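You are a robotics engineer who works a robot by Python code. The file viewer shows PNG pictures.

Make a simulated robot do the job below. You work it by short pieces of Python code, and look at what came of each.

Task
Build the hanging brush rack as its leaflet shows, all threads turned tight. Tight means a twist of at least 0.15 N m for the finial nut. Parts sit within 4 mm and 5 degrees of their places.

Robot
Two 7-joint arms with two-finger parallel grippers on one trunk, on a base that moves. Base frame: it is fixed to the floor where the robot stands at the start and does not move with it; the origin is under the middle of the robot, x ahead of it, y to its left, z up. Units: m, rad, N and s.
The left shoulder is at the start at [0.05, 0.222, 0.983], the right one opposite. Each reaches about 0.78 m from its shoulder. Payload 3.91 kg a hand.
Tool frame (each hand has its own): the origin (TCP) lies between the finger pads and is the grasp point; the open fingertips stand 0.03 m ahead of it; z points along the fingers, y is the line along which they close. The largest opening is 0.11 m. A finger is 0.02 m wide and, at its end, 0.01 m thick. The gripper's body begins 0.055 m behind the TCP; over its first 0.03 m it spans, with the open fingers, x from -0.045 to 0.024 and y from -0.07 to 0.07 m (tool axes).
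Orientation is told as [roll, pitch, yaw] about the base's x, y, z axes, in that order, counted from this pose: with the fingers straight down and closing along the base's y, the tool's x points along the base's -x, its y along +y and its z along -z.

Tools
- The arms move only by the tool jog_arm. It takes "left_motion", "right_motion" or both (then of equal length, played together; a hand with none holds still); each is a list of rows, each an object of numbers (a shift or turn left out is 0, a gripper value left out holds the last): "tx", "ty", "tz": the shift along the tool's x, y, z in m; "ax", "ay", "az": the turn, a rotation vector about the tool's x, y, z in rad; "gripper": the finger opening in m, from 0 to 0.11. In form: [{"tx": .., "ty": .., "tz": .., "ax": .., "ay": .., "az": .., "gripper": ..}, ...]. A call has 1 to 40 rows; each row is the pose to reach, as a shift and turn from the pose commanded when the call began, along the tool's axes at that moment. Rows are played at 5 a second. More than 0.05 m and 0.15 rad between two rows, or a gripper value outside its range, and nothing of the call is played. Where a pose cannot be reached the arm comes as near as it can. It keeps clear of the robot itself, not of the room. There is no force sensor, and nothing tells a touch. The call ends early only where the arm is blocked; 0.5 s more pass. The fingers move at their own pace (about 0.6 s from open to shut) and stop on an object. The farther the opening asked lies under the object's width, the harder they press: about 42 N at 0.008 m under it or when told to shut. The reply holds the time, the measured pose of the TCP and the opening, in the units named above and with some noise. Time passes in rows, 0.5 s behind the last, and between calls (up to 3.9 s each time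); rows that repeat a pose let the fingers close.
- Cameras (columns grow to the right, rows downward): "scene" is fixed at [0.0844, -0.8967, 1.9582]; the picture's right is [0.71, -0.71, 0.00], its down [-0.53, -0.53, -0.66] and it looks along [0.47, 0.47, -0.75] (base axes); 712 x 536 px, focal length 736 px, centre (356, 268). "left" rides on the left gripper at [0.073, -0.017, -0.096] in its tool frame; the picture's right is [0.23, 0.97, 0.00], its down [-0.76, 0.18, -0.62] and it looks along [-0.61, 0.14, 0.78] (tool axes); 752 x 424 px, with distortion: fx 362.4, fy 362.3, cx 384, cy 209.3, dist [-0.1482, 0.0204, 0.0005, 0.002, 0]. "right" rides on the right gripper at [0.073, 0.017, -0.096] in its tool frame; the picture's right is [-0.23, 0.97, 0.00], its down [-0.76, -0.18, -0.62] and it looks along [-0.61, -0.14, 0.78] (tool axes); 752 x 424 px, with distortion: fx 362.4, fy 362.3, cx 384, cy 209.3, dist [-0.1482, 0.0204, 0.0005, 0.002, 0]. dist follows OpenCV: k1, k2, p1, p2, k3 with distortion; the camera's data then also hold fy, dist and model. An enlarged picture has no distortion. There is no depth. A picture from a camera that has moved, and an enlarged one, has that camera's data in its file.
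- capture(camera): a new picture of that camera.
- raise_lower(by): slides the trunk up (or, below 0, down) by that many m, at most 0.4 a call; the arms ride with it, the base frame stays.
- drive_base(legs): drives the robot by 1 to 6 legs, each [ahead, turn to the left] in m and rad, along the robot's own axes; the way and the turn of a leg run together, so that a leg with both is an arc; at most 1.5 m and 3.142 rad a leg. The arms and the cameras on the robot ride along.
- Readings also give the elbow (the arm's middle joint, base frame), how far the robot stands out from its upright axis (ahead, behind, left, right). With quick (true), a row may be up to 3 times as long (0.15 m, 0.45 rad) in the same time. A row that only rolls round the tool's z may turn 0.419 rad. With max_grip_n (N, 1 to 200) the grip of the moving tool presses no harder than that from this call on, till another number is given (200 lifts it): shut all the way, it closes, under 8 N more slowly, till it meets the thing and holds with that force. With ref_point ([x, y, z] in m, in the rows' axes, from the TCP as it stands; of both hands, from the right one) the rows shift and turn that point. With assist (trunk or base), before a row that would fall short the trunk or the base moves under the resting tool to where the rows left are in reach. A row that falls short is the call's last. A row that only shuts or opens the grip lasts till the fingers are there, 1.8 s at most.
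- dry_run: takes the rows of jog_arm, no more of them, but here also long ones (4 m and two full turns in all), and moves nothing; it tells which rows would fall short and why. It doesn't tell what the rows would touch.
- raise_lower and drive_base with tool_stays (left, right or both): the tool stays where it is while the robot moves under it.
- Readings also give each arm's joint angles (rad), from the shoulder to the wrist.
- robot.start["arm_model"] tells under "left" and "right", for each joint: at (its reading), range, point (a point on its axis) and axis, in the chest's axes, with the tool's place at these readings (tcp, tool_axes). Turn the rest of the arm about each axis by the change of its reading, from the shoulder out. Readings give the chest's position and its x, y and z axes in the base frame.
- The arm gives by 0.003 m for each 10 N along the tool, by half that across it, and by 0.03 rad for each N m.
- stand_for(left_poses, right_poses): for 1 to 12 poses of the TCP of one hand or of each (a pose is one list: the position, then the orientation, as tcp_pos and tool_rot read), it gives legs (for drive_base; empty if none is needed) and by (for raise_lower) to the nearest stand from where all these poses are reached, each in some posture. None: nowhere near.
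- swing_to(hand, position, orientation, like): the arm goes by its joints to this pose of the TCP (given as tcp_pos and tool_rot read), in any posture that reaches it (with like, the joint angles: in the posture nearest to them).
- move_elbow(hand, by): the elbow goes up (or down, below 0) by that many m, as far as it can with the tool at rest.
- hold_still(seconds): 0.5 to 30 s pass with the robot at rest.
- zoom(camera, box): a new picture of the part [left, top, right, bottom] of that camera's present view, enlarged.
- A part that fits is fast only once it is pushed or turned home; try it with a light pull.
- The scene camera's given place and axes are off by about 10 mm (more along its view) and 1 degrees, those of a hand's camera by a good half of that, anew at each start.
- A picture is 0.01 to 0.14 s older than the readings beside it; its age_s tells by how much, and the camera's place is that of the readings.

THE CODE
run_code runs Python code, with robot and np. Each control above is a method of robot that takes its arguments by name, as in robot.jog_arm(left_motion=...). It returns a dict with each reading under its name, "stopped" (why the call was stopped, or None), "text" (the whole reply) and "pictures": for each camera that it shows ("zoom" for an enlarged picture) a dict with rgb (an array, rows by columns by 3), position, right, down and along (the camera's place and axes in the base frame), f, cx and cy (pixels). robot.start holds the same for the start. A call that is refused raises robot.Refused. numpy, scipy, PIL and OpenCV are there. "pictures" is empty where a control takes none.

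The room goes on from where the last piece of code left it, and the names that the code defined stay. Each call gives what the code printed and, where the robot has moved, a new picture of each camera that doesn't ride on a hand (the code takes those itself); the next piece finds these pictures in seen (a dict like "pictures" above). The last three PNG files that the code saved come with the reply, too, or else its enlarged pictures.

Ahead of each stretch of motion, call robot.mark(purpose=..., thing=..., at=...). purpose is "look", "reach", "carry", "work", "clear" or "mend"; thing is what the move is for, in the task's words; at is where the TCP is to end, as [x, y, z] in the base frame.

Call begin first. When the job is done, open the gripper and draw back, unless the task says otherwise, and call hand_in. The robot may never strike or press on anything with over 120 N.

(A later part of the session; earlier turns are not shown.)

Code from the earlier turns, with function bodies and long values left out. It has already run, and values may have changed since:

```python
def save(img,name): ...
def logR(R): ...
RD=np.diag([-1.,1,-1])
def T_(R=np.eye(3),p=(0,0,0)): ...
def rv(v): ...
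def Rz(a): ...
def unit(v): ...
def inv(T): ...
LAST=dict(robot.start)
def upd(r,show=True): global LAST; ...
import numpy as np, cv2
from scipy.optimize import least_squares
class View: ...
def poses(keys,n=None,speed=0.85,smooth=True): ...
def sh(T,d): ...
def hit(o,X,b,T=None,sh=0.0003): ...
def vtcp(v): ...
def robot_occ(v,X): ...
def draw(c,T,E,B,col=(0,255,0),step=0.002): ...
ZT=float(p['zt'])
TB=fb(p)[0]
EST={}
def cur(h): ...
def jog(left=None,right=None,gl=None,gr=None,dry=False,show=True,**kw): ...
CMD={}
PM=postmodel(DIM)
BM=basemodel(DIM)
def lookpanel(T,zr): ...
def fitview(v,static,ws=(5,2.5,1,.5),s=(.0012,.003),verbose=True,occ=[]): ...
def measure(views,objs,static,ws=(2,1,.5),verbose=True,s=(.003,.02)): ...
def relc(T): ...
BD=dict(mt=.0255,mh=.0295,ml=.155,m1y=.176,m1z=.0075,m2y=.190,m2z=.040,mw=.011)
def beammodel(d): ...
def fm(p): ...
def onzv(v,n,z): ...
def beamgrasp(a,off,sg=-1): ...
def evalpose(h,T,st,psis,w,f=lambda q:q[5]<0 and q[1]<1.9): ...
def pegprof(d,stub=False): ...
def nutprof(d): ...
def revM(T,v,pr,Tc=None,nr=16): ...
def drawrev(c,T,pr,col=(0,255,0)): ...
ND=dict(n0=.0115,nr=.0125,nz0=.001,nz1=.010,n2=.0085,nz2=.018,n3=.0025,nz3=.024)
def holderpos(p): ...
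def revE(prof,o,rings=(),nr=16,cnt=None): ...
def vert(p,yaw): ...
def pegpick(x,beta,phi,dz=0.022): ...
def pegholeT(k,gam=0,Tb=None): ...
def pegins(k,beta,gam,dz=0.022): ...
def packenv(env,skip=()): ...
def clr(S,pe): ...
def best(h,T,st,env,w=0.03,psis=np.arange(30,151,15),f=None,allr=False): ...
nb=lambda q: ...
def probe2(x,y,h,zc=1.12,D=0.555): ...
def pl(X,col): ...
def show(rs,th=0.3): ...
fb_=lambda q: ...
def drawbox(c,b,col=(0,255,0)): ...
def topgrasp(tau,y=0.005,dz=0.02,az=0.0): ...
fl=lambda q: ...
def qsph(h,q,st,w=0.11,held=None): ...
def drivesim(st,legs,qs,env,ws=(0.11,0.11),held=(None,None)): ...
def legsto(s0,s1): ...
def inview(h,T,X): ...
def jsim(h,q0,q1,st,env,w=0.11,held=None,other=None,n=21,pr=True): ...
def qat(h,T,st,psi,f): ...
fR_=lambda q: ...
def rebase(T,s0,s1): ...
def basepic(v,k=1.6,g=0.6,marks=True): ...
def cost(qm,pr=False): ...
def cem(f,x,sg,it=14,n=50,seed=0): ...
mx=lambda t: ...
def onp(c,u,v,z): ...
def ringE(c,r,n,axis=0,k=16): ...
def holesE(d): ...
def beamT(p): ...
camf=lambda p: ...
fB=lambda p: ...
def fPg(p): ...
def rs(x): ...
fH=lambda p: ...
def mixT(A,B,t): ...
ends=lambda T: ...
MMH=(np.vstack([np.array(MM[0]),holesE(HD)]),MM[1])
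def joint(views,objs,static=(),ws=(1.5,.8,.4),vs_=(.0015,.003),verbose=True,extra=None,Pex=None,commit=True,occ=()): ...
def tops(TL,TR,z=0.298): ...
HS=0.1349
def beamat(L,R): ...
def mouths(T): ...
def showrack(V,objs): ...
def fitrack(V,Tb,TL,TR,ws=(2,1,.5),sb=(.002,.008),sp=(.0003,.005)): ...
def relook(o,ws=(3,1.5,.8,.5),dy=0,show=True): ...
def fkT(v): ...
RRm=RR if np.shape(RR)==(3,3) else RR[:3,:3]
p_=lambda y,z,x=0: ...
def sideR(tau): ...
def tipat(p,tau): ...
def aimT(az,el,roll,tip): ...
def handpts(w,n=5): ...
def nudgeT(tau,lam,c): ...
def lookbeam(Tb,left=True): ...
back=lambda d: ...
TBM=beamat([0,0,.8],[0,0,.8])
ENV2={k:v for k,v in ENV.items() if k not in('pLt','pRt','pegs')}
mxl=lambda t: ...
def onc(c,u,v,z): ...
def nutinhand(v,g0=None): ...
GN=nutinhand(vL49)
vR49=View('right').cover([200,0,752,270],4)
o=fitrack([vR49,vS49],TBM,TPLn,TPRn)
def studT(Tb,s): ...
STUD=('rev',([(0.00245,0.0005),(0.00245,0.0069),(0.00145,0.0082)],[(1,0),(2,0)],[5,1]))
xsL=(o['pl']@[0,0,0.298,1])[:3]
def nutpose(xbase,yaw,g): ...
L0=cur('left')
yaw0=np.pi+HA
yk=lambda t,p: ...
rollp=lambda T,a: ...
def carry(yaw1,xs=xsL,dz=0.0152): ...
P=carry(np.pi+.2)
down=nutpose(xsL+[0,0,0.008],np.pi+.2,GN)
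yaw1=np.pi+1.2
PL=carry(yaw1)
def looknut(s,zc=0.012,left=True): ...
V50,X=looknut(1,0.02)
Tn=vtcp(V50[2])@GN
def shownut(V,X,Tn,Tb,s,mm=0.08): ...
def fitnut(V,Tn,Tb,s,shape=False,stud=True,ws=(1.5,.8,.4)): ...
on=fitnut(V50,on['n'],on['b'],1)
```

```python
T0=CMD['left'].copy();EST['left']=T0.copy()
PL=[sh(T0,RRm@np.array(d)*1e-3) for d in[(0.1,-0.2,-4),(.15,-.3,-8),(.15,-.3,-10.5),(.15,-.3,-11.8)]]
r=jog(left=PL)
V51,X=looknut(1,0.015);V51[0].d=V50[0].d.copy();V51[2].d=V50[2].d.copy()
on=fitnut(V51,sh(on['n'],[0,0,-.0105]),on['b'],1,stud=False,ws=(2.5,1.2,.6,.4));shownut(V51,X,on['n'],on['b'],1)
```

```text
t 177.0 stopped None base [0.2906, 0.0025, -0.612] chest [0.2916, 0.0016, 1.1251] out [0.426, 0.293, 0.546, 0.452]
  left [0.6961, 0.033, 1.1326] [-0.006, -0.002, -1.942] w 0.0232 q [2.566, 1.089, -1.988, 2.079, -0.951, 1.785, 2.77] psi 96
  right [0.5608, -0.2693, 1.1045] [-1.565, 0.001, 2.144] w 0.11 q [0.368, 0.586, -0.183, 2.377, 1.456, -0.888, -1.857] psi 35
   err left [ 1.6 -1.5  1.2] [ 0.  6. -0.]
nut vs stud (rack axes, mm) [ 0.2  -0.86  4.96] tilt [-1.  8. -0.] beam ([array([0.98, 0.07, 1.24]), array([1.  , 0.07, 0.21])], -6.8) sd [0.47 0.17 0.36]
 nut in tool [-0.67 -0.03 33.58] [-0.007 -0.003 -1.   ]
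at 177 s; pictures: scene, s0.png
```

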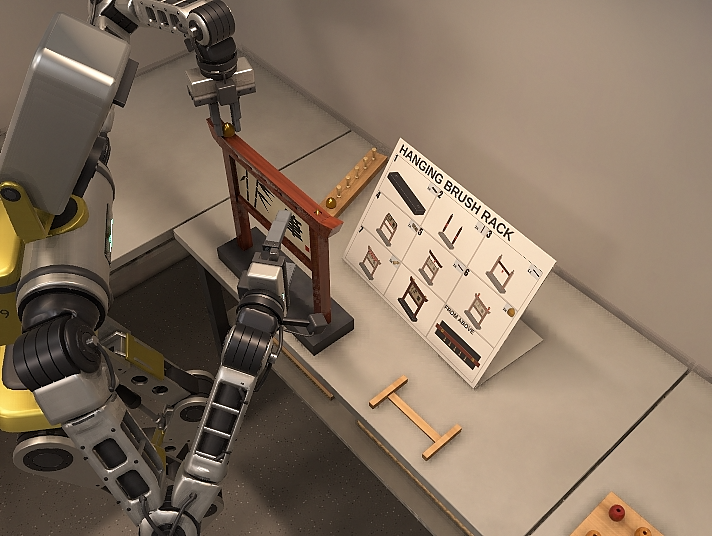

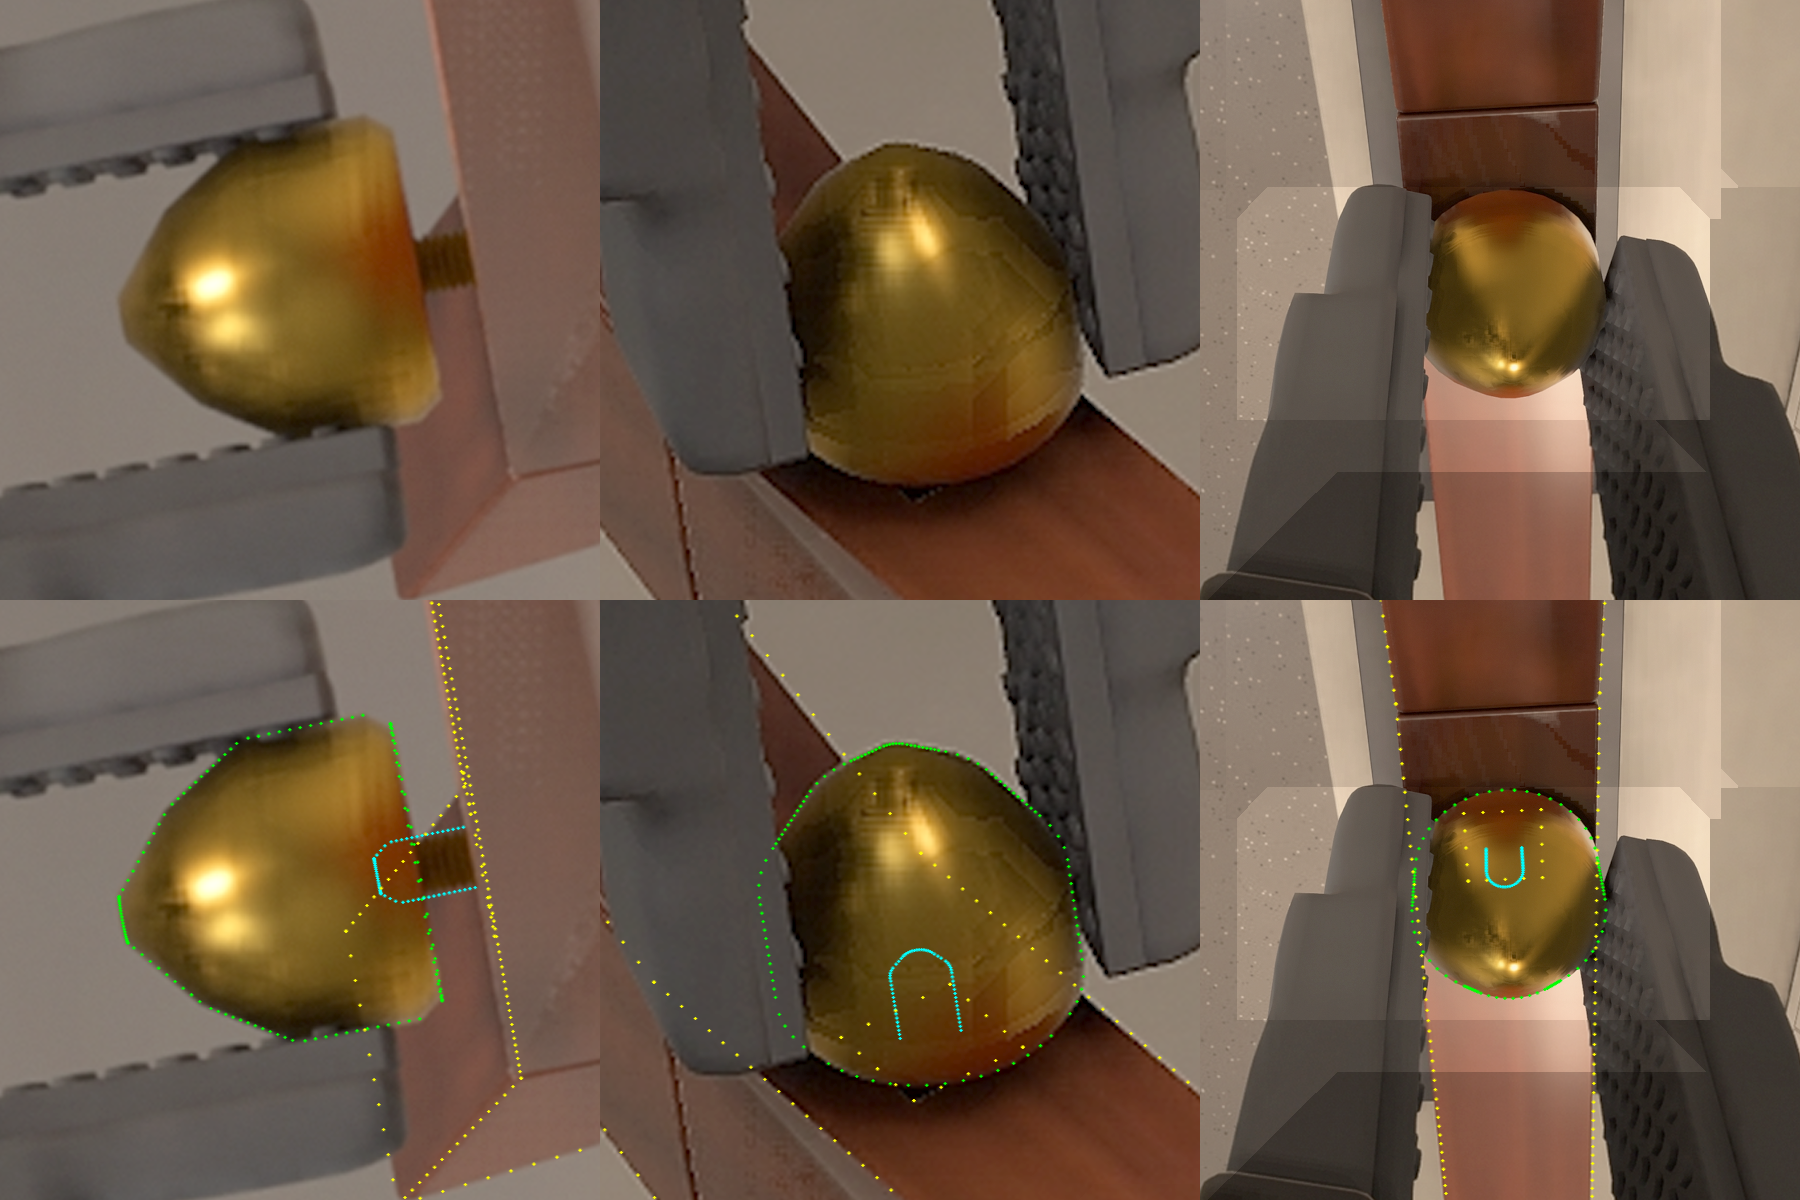

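```python
def rawjog(h,rows,**kw):
    r=robot.jog_arm(**{h+'_motion':[{k:float(v) for k,v in d.items()} for d in rows]},**kw);upd(r);EST.pop(h,None);return r
Tt=cur('left');dxy=Tt[:3,:3].T@(RRm@np.array([-0.0003,0.0007,0]))
A=5.6;N=14
rows=[dict(tx=dxy[0],ty=dxy[1],tz=0.0016)]+[dict(tx=dxy[0],ty=dxy[1],tz=0.0016+0.0008*k/N,az=A*k/N) for k in range(1,N+1)]
print(robot.dry_run(left_motion=rows,ref_point=[-0.00065,0,0])['text'])
robot.mark(purpose='work',thing='finial nut',at=(Tt[:3,3]-[0,0,.005]).round(3).tolist())
r=rawjog('left',rows,ref_point=[-0.00065,0,0],max_grip_n=15)
V52,X=looknut(1,0.015);V52[0].d=V51[0].d.copy()
on=fitnut(V52,sh(on['n'],[0,0,-.0015]),on['b'],1,stud=False,ws=(2.5,1.2,.6,.4));shownut(V52,X,on['n'],on['b'],1)
```

```text
every row is in reach
t 180.5 stopped None base [0.2906, 0.0025, -0.612] chest [0.2919, 0.0007, 1.1224] out [0.426, 0.293, 0.547, 0.452]
  left [0.6956, 0.0339, 1.1312] [-0.003, 0.001, -1.255] w 0.0234 q [2.009, 1.115, -1.326, 2.082, -1.047, 2.004, -2.679] psi 79
  right [0.5604, -0.2693, 1.1048] [-1.565, 0.001, 2.144] w 0.11 q [0.377, 0.586, -0.183, 2.379, 1.456, -0.892, -1.847] psi 35
nut vs stud (rack axes, mm) [-0.21 -0.51  3.02] tilt [ 0.  9. -0.] beam ([array([1.27, 0.44, 1.23]), array([0.94, 0.44, 0.14])], -7.4) sd [0.48 0.16 0.38]
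 nut in tool [-1.08 -0.61 33.43] [-0.006 -0.004 -1.   ]
at 180 s; pictures: scene, s0.png
```

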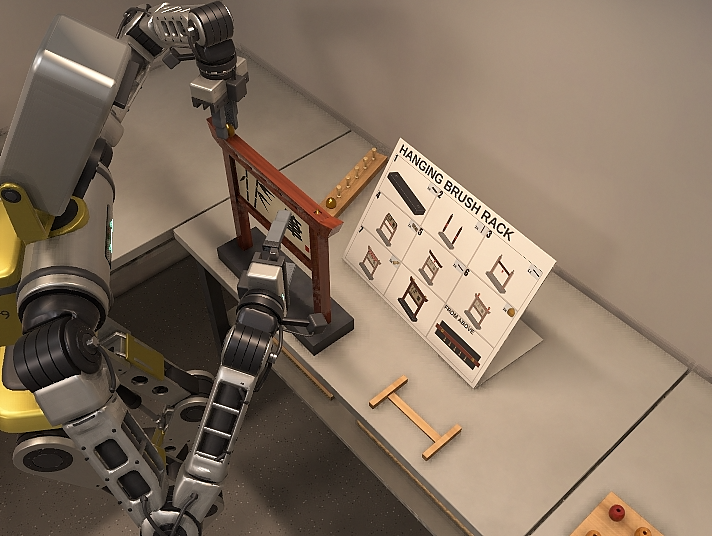

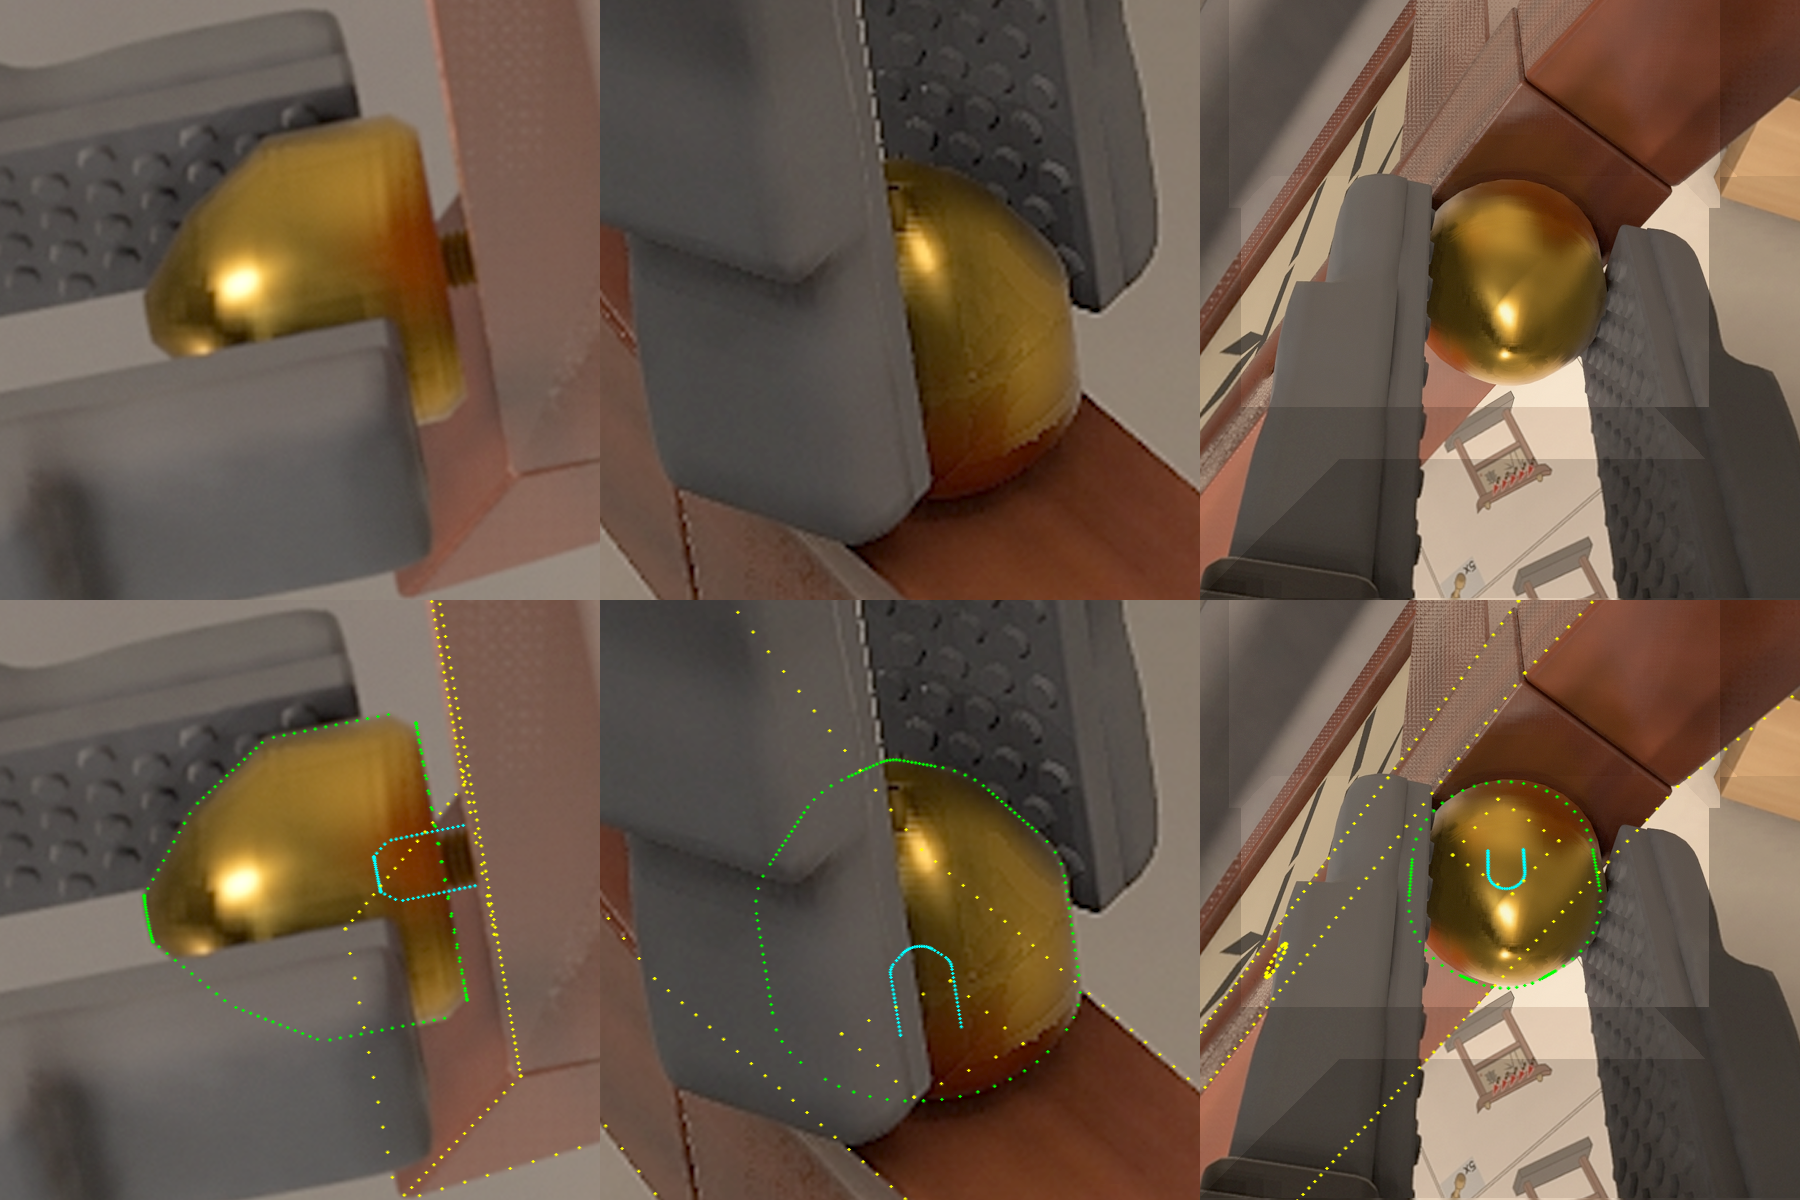

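```python
def cycle(h,A=5.6,dxy=(0,0),up=0.0003,dz=0.0008,force=15,fwd=None,wopen=0.031):
    fwd=A if fwd is None else fwd;N=int(np.ceil(A/0.41));M=int(np.ceil(fwd/0.41))
    rows=[dict(gripper=wopen)]+[dict(tx=dxy[0]*min(1,k/4),ty=dxy[1]*min(1,k/4),tz=-up*min(1,k/4),az=-A*k/N) for k in range(1,N+1)]
    rows+=[dict(tx=dxy[0],ty=dxy[1],tz=-up,az=-A,gripper=0.0)]+[dict(tx=dxy[0],ty=dxy[1],tz=-up+dz*k/M,az=-A+fwd*k/M) for k in range(1,M+1)]
    return rawjog(h,rows,max_grip_n=force)
Tv=vtcp(V52[2]);rest=xsL+RRm@[0.0002,0,0];d=(inv(Tv)@np.r_[rest,1])[:3];print(d*1e3)
yaws=[logR(Tv[:3,:3]@RD.T)[2]]
r=cycle('left',dxy=d[:2]*0.8)
V53,X=looknut(1,0.015);V53[0].d=V52[0].d.copy();V53[2].d=V52[2].d.copy()
on=fitnut(V53,sh(on['n'],[0,0,-.0008]),on['b'],1,stud=False,ws=(2.5,1.2,.6,.4));shownut(V53,X,on['n'],on['b'],1)
yaws.append(logR(vtcp(V53[2])[:3,:3]@RD.T)[2]);print(yaws)
```

```text
[-0.085 -0.946 36.868]
t 188.2 stopped None base [0.2906, 0.0025, -0.612] chest [0.2928, 0.0011, 1.125] out [0.426, 0.293, 0.547, 0.452]
  left [0.6942, 0.0347, 1.1301] [-0.003, -0.003, -1.263] w 0.0233 q [2.007, 1.121, -1.333, 2.094, -1.052, 1.995, -2.683] psi 79
  right [0.5604, -0.2693, 1.1045] [-1.565, 0.001, 2.144] w 0.11 q [0.367, 0.586, -0.183, 2.379, 1.457, -0.888, -1.857] psi 35
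nut vs stud (rack axes, mm) [-0.19 -0.76  2.3 ] tilt [ 1.  9. -0.] beam ([array([0.02, 0.46, 1.17]), array([0.96, 0.47, 0.07])], -8.1) sd [0.52 0.17 0.39]
 nut in tool [-0.47 -0.25 30.91] [-0.007 -0.002 -1.   ]
[np.float64(-1.2549475913116586), np.float64(-1.2624520506567907)]
at 188 s; pictures: scene, s0.png
```

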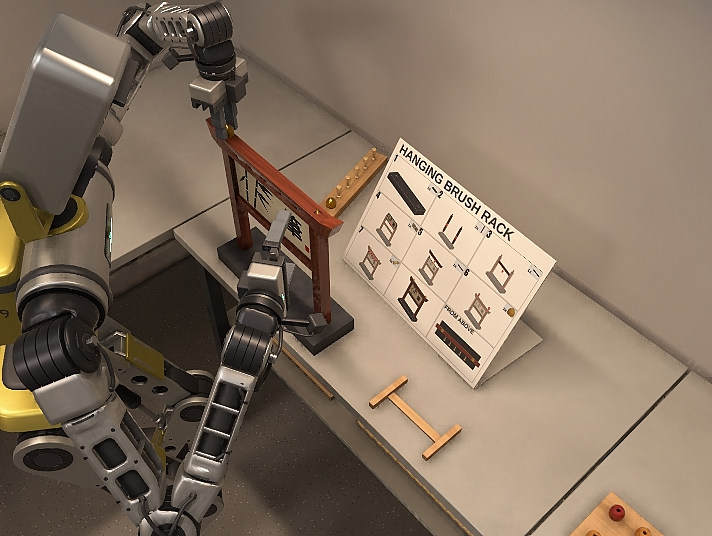

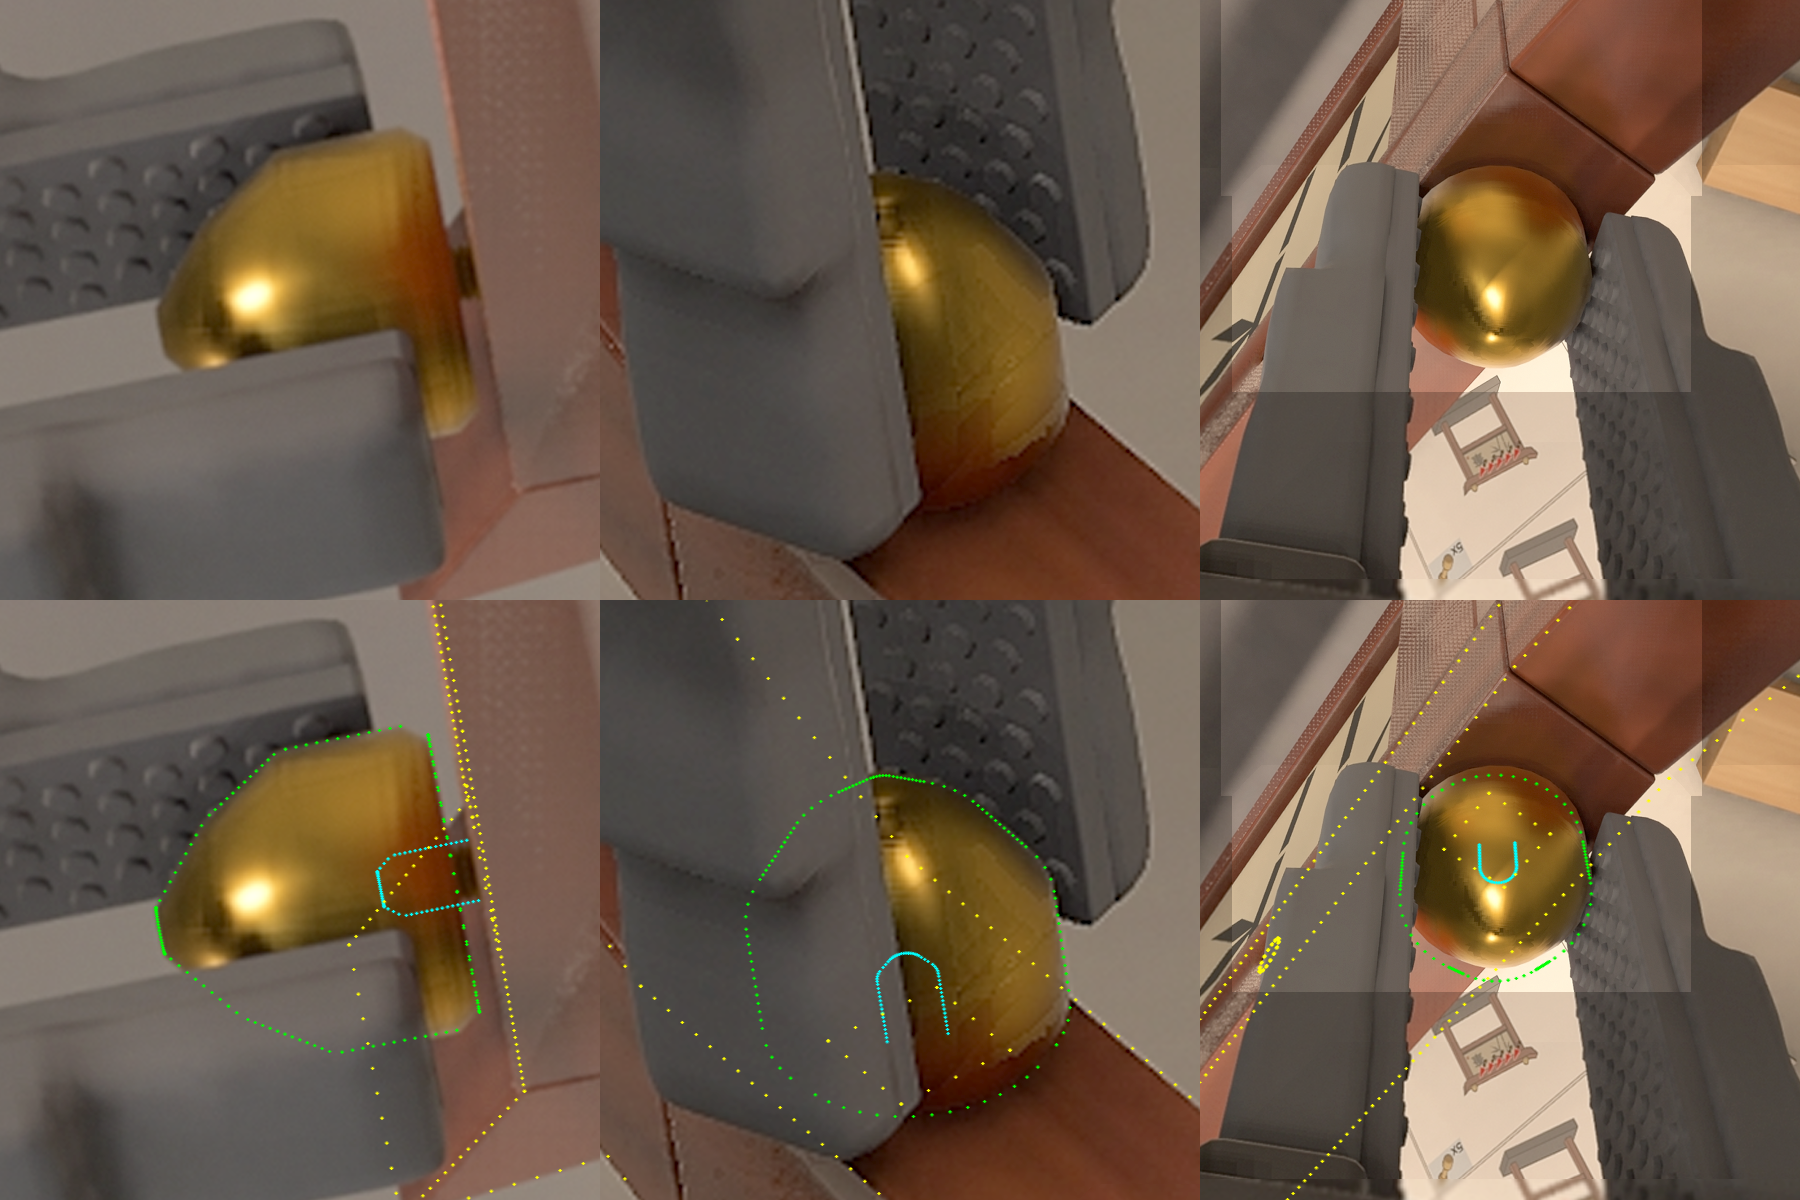

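```python
for i in range(2):
    r=cycle('left',up=0.0004)
V54,X=looknut(1,0.015);V54[0].d=V53[0].d.copy()
fitview(V54[2],[(on['b'],MMH),(TB,BM),(o['pl'],PM)],ws=(3,1.5,.8))
on=fitnut(V54[:2],sh(on['n'],[0,0,-.0014]),on['b'],1,stud=False,ws=(2,1,.5,.4));shownut(V54,X,on['n'],on['b'],1)
```

```text
t 195.8 stopped None base [0.2906, 0.0025, -0.612] chest [0.2913, 0.0004, 1.1236] out [0.426, 0.293, 0.547, 0.452]
  left [0.6934, 0.0338, 1.1289] [0.0, -0.002, -1.265] w 0.0239 q [2.002, 1.121, -1.325, 2.096, -1.054, 1.997, -2.683] psi 79
  right [0.5604, -0.2693, 1.1047] [-1.565, 0.001, 2.144] w 0.11 q [0.37, 0.586, -0.183, 2.379, 1.456, -0.89, -1.854] psi 35
t 203.0 stopped None base [0.2906, 0.0025, -0.612] chest [0.2917, 0.0005, 1.1241] out [0.426, 0.293, 0.547, 0.452]
  left [0.6935, 0.0339, 1.1284] [-0.002, 0.0, -1.26] w 0.0241 q [2.005, 1.119, -1.328, 2.093, -1.051, 1.998, -2.681] psi 79
  right [0.5605, -0.2693, 1.1048] [-1.565, 0.001, 2.144] w 0.11 q [0.374, 0.586, -0.183, 2.379, 1.456, -0.892, -1.85] psi 35
fit [('left', 59, 68, 0.12), ('left', 103, 119, 0.25), ('left', 88, 90, 0.19)]
 view left [-1.97  1.4   0.82  0.7   6.28 -7.6 ]
nut vs stud (rack axes, mm) [-0.23 -0.51  0.71] tilt [ 1.  6. -0.] beam ([array([0.54, 0.39, 1.21]), array([0.9 , 0.39, 0.19])], -8.6) sd [0.62 0.18 0.44]
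at 203 s; pictures: scene, s0.png
```

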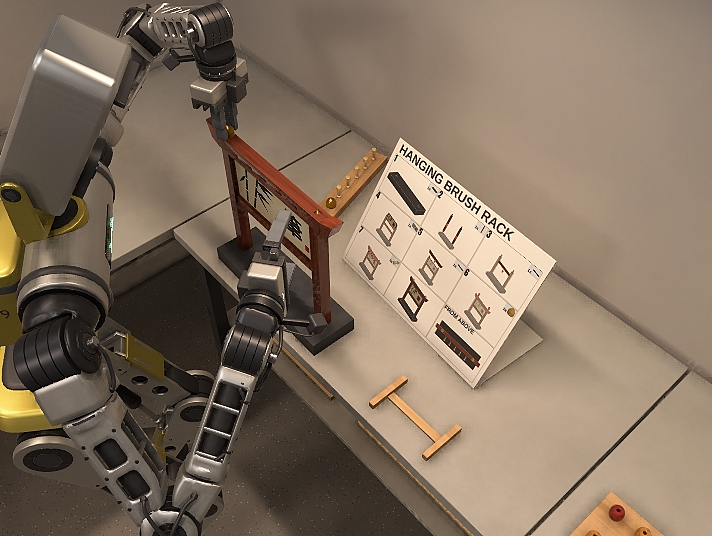

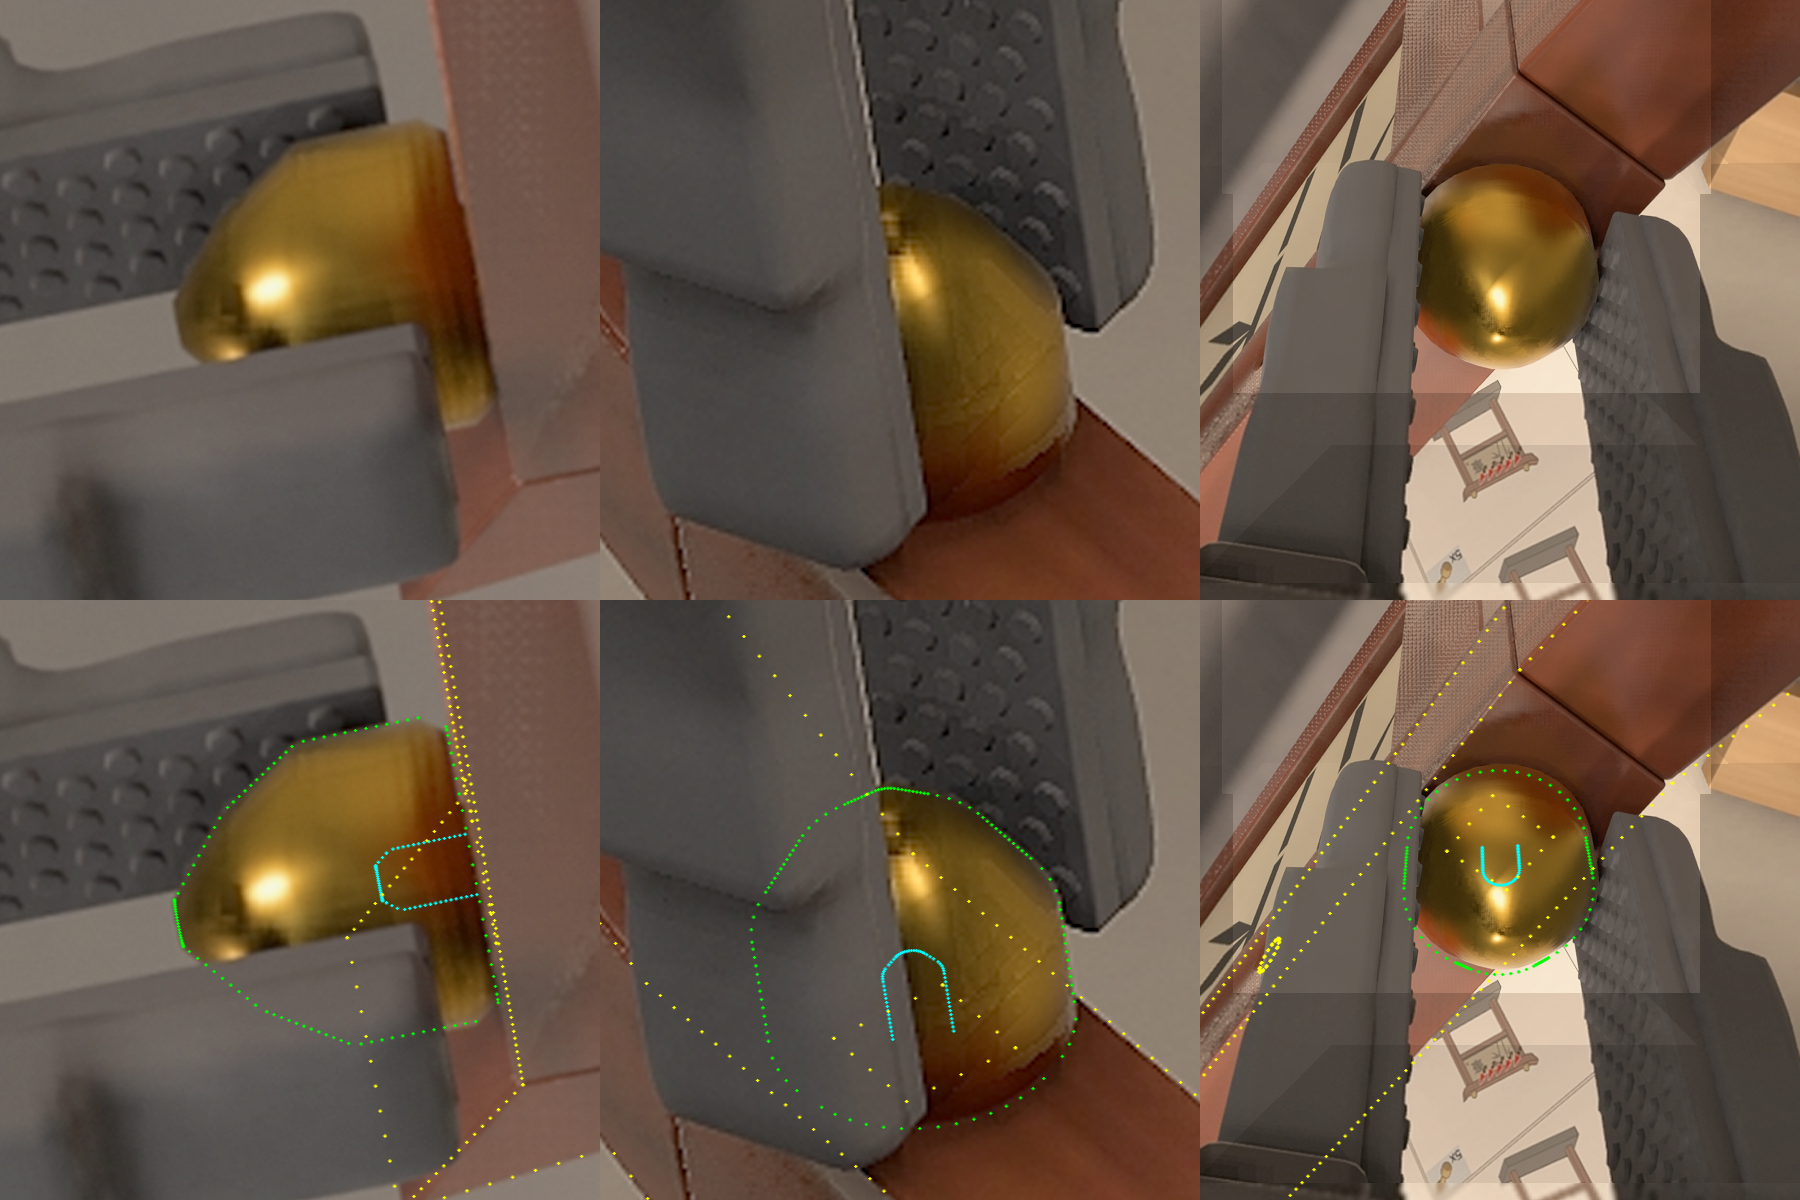

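```python
def bgshift(va,vb,mask=None):
    "rotation (mrad, world axes) of the camera between two views, from far features"
    P=[];Q=[]
    for ta,tb in zip(va.tiles,vb.tiles):
        a=cv2.cvtColor(ta['rgb'],cv2.COLOR_RGB2GRAY);b=cv2.cvtColor(tb['rgb'],cv2.COLOR_RGB2GRAY)
        b=np.clip((b-b.mean())*a.std()/b.std()+a.mean(),0,255).astype(np.uint8)
        p=cv2.goodFeaturesToTrack(a,150,0.03,8)
        if p is None:continue
        q,s,e=cv2.calcOpticalFlowPyrLK(a,b,p,None,winSize=(21,21),maxLevel=3);k=s[:,0]>0
        P.append((p[k,0]-[ta['cx'],ta['cy']])/ta['f']);Q.append((q[k,0]-[tb['cx'],tb['cy']])/tb['f'])
    P=np.vstack(P);Q=np.vstack(Q);T=va.T();d=unit(np.c_[P,np.ones(len(P))])@T[:3,:3].T
    return P,Q,d
r=cycle('left',up=0.0005,dz=0.0007,force=8)
V55,X=looknut(1,0.015);V55[0].d=V54[0].d.copy()
fitview(V55[2],[(on['b'],MMH),(TB,BM),(o['pl'],PM)],ws=(3,1.5,.8))
on=fitnut(V55[:2],sh(on['n'],[0,0,-.0005]),on['b'],1,stud=False,ws=(3,1.5,.8,.4));shownut(V55,X,on['n'],on['b'],1)
save(basepic(V55[2],1.5,marks=False),'s1.png')
```

```text
t 210.7 stopped None base [0.2906, 0.0025, -0.612] chest [0.2924, 0.0012, 1.127] out [0.426, 0.293, 0.547, 0.452]
  left [0.6935, 0.0338, 1.129] [-0.005, 0.001, -1.258] w 0.0243 q [2.002, 1.121, -1.335, 2.096, -1.052, 1.993, -2.679] psi 80
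  right [0.5605, -0.2692, 1.1047] [-1.565, 0.001, 2.144] w 0.11 q [0.361, 0.586, -0.183, 2.377, 1.457, -0.887, -1.862] psi 35
fit [('left', 61, 69, 0.09), ('left', 89, 119, 0.19), ('left', 90, 90, 0.14)]
 view left [-0.36  1.84  0.26  0.35  1.56 -1.98]
nut vs stud (rack axes, mm) [ 0.02 -0.2   0.43] tilt [-2.  6. -0.] beam ([array([0.31, 0.29, 0.96]), array([ 0.47,  0.29, -0.1 ])], -8.8) sd [0.6  0.18 0.44]
at 211 s; pictures: scene, s0.png, s1.png
```

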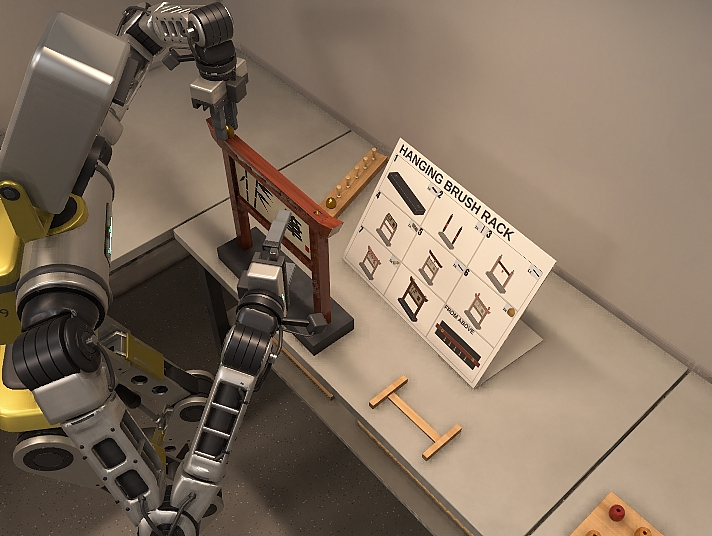

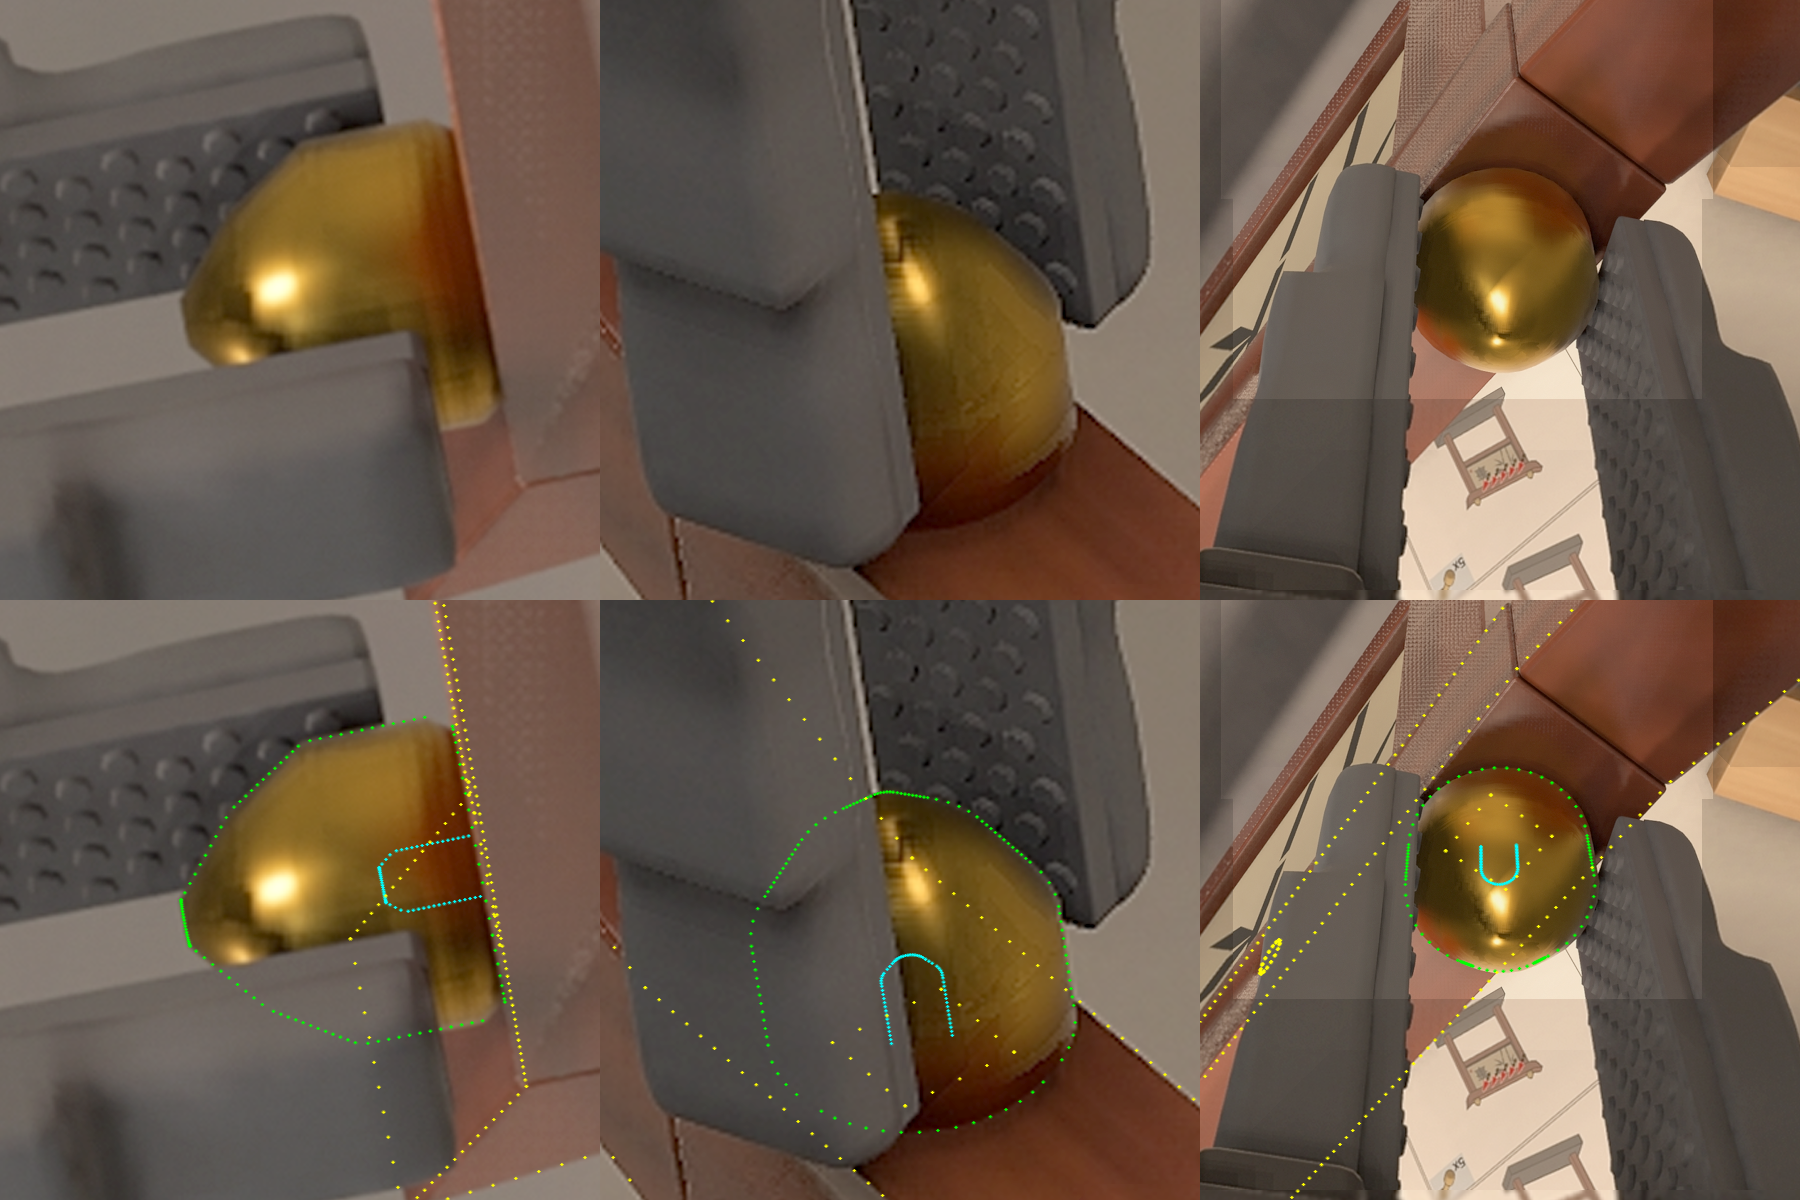

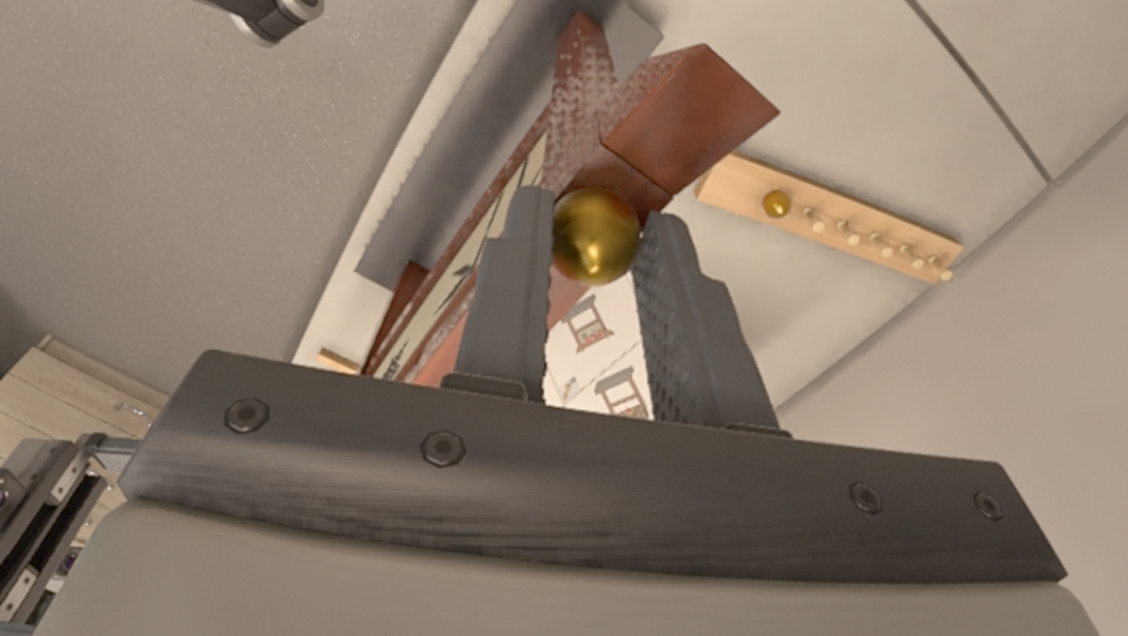

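```python
def bgview(boxes=([20,0,290,200],[480,0,752,250])):
    v=View('left')
    for b in boxes:v.cover(b,3)
    return v
def relmove(va,vb):
    P,Q,d=bgshift(va,vb);T=va.T();o_=T[:3,3];X=o_+d*((ZT-o_[2])/d[:,2])[:,None]
    fl_=~((X[:,0]>0.6+0.063*X[:,1])|(X[:,1]>0.26));X[fl_]=(o_+d*((0-o_[2])/d[:,2])[:,None])[fl_]
    ok=(d[:,2]<-0.3)&~robot_occ(va,X)
    for k in('beam','beL','beR','pL','pR','panel'):ok&=~hit(o_,X,np.array([-ENV2[k][1]-.01,ENV2[k][1]+.01]),ENV2[k][0],0)
    X,Q=X[ok],Q[ok];c=vtcp(va)[:3,3]
    def rs(x): D=T_(p=c+x[:3])@T_(rv(x[3:]))@T_(p=-c);return np.r_[((va.norm(X,D@T)-Q)*1100).ravel(),x[:3]/.0005]
    s=least_squares(rs,np.zeros(6),loss='cauchy',f_scale=0.3,x_scale=.001);r=np.abs(s.fun[:-3]).reshape(-1,2).max(1)
    print('moved mm',(s.x[:3]*1e3).round(2),'turned mrad',(s.x[3:]*1e3).round(2),'n',len(X),(r<0.6).sum());return s.x
va=bgview();va2=bgview();relmove(va,va2)
r=rawjog('left',[dict(gripper=0.031)])
vb=bgview();x=relmove(va,vb)
V56,X=looknut(1,0.015,left=False);V56[0].d=V55[0].d.copy()
on=fitnut(V56,on['n'],on['b'],1,stud=False,ws=(2,1,.5,.4));shownut(V56,X,on['n'],on['b'],1,0.06)
```

```text
moved mm [ 0.    0.01 -0.01] turned mrad [-0.02 -0.   -0.01] n 649 649
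t 211.2 stopped None base [0.2906, 0.0025, -0.612] chest [0.2924, 0.0012, 1.127] out [0.426, 0.293, 0.547, 0.452]
  left [0.6934, 0.0336, 1.1289] [-0.004, 0.003, -1.261] w 0.0315 q [2.002, 1.121, -1.335, 2.096, -1.052, 1.993, -2.681] psi 80
  right [0.5605, -0.2693, 1.1047] [-1.565, 0.001, 2.144] w 0.11 q [0.363, 0.586, -0.183, 2.377, 1.457, -0.887, -1.862] psi 35
moved mm [ 0.05 -0.24 -0.01] turned mrad [  1.26  -0.25 -13.38] n 646 600
nut vs stud (rack axes, mm) [-0.04 -0.3   0.41] tilt [-3.  6. -0.] beam ([array([0.39, 0.33, 1.03]), array([ 0.63,  0.33, -0.09])], -9.7) sd [0.59 0.17 0.44]
at 211 s; pictures: scene, s0.png
```

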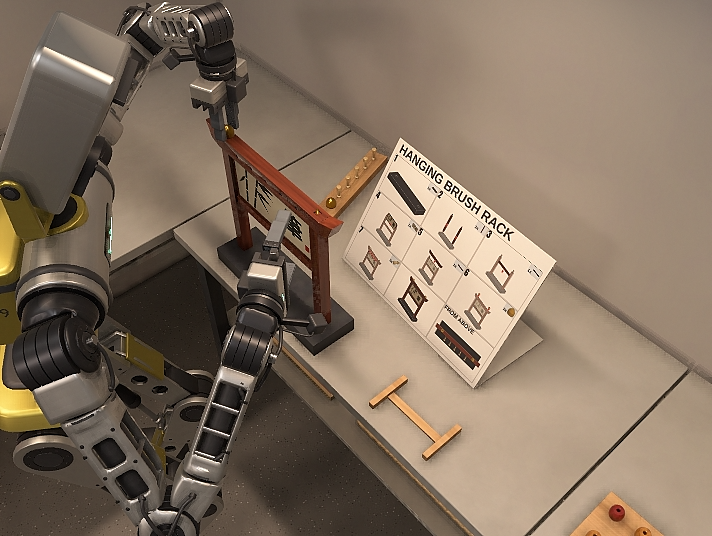

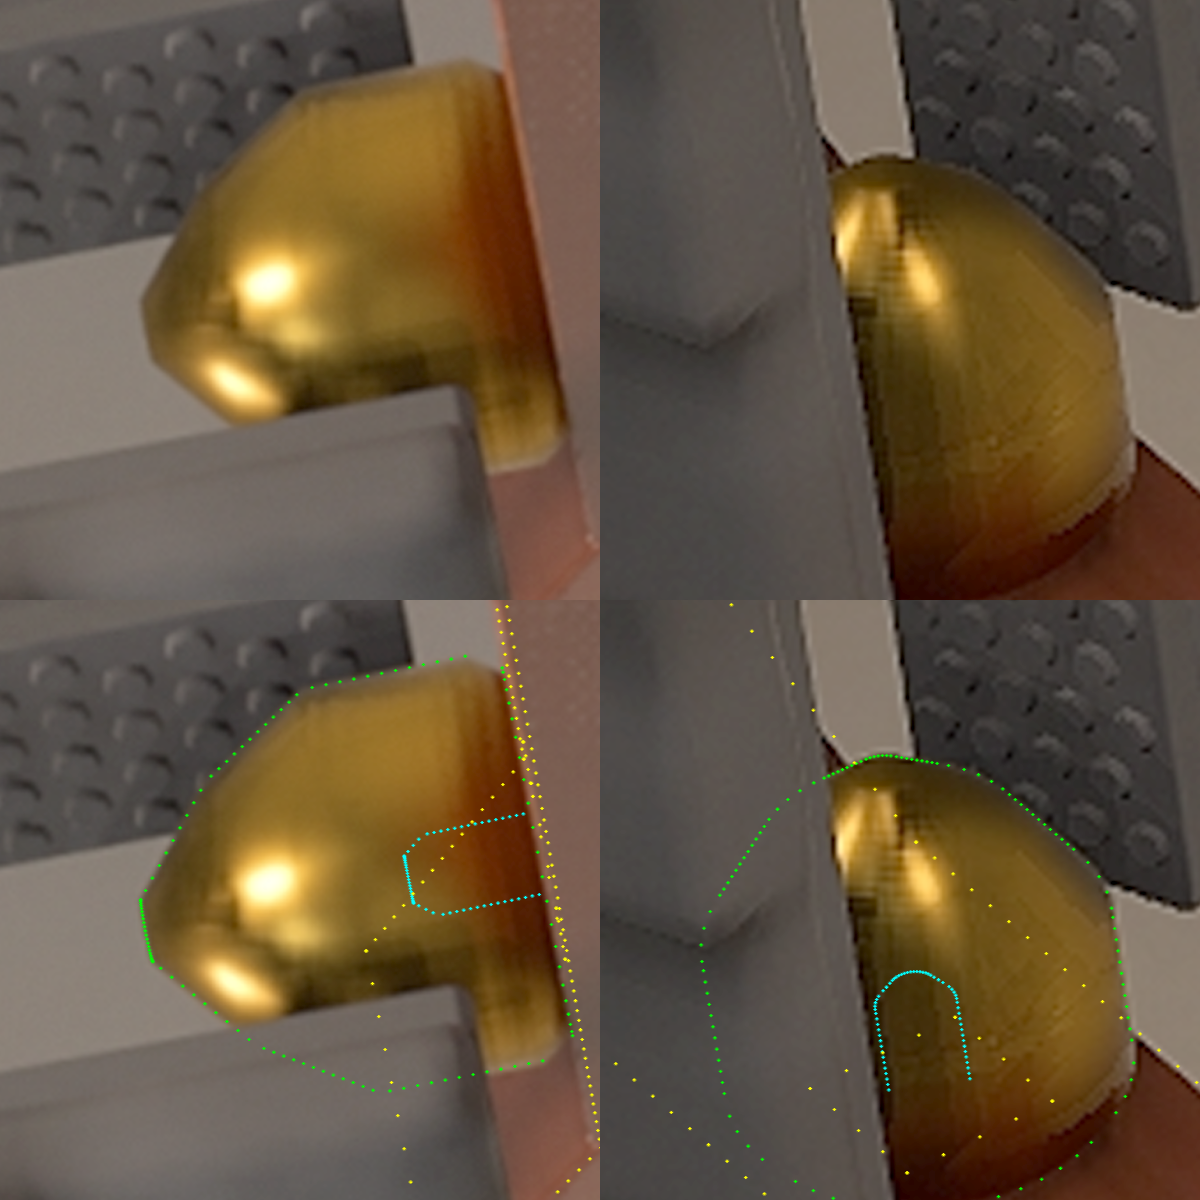

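```python
rows=[dict(az=-0.4*k) for k in range(1,5)]+[dict(az=-1.6,gripper=0.0),dict(az=-1.5,tz=0.0001),dict(az=-1.4,tz=0.0002)]
r=rawjog('left',rows,max_grip_n=20);yc=-1.2588+1.4
print('lag mrad',(LAST['left_tool_rot'][2]-yc)*1e3)
V57,X=looknut(1,0.015,left=False);V57[0].d=V56[0].d.copy()
on=fitnut(V57,on['n'],on['b'],1,stud=False,ws=(4,2,1,.5));shownut(V57,X,on['n'],on['b'],1,0.06)
```

```text
t 213.8 stopped None base [0.2906, 0.0025, -0.612] chest [0.2909, -0.0006, 1.1253] out [0.426, 0.293, 0.546, 0.452]
  left [0.6949, 0.0346, 1.1296] [-0.005, 0.002, 0.147] w 0.0237 q [2.131, 1.131, -1.478, 2.094, -1.035, 1.944, -1.306] psi 83
  right [0.5606, -0.2694, 1.1047] [-1.565, 0.001, 2.144] w 0.11 q [0.37, 0.586, -0.183, 2.379, 1.456, -0.89, -1.854] psi 35
lag mrad 5.8
nut vs stud (rack axes, mm) [-0.31 -0.17  0.55] tilt [-1.  8. -0.] beam ([array([-0.78,  0.75,  0.7 ]), array([ 0.12,  0.75, -0.29])], -11.5) sd [0.59 0.16 0.45]
at 214 s; pictures: scene, s0.png
```

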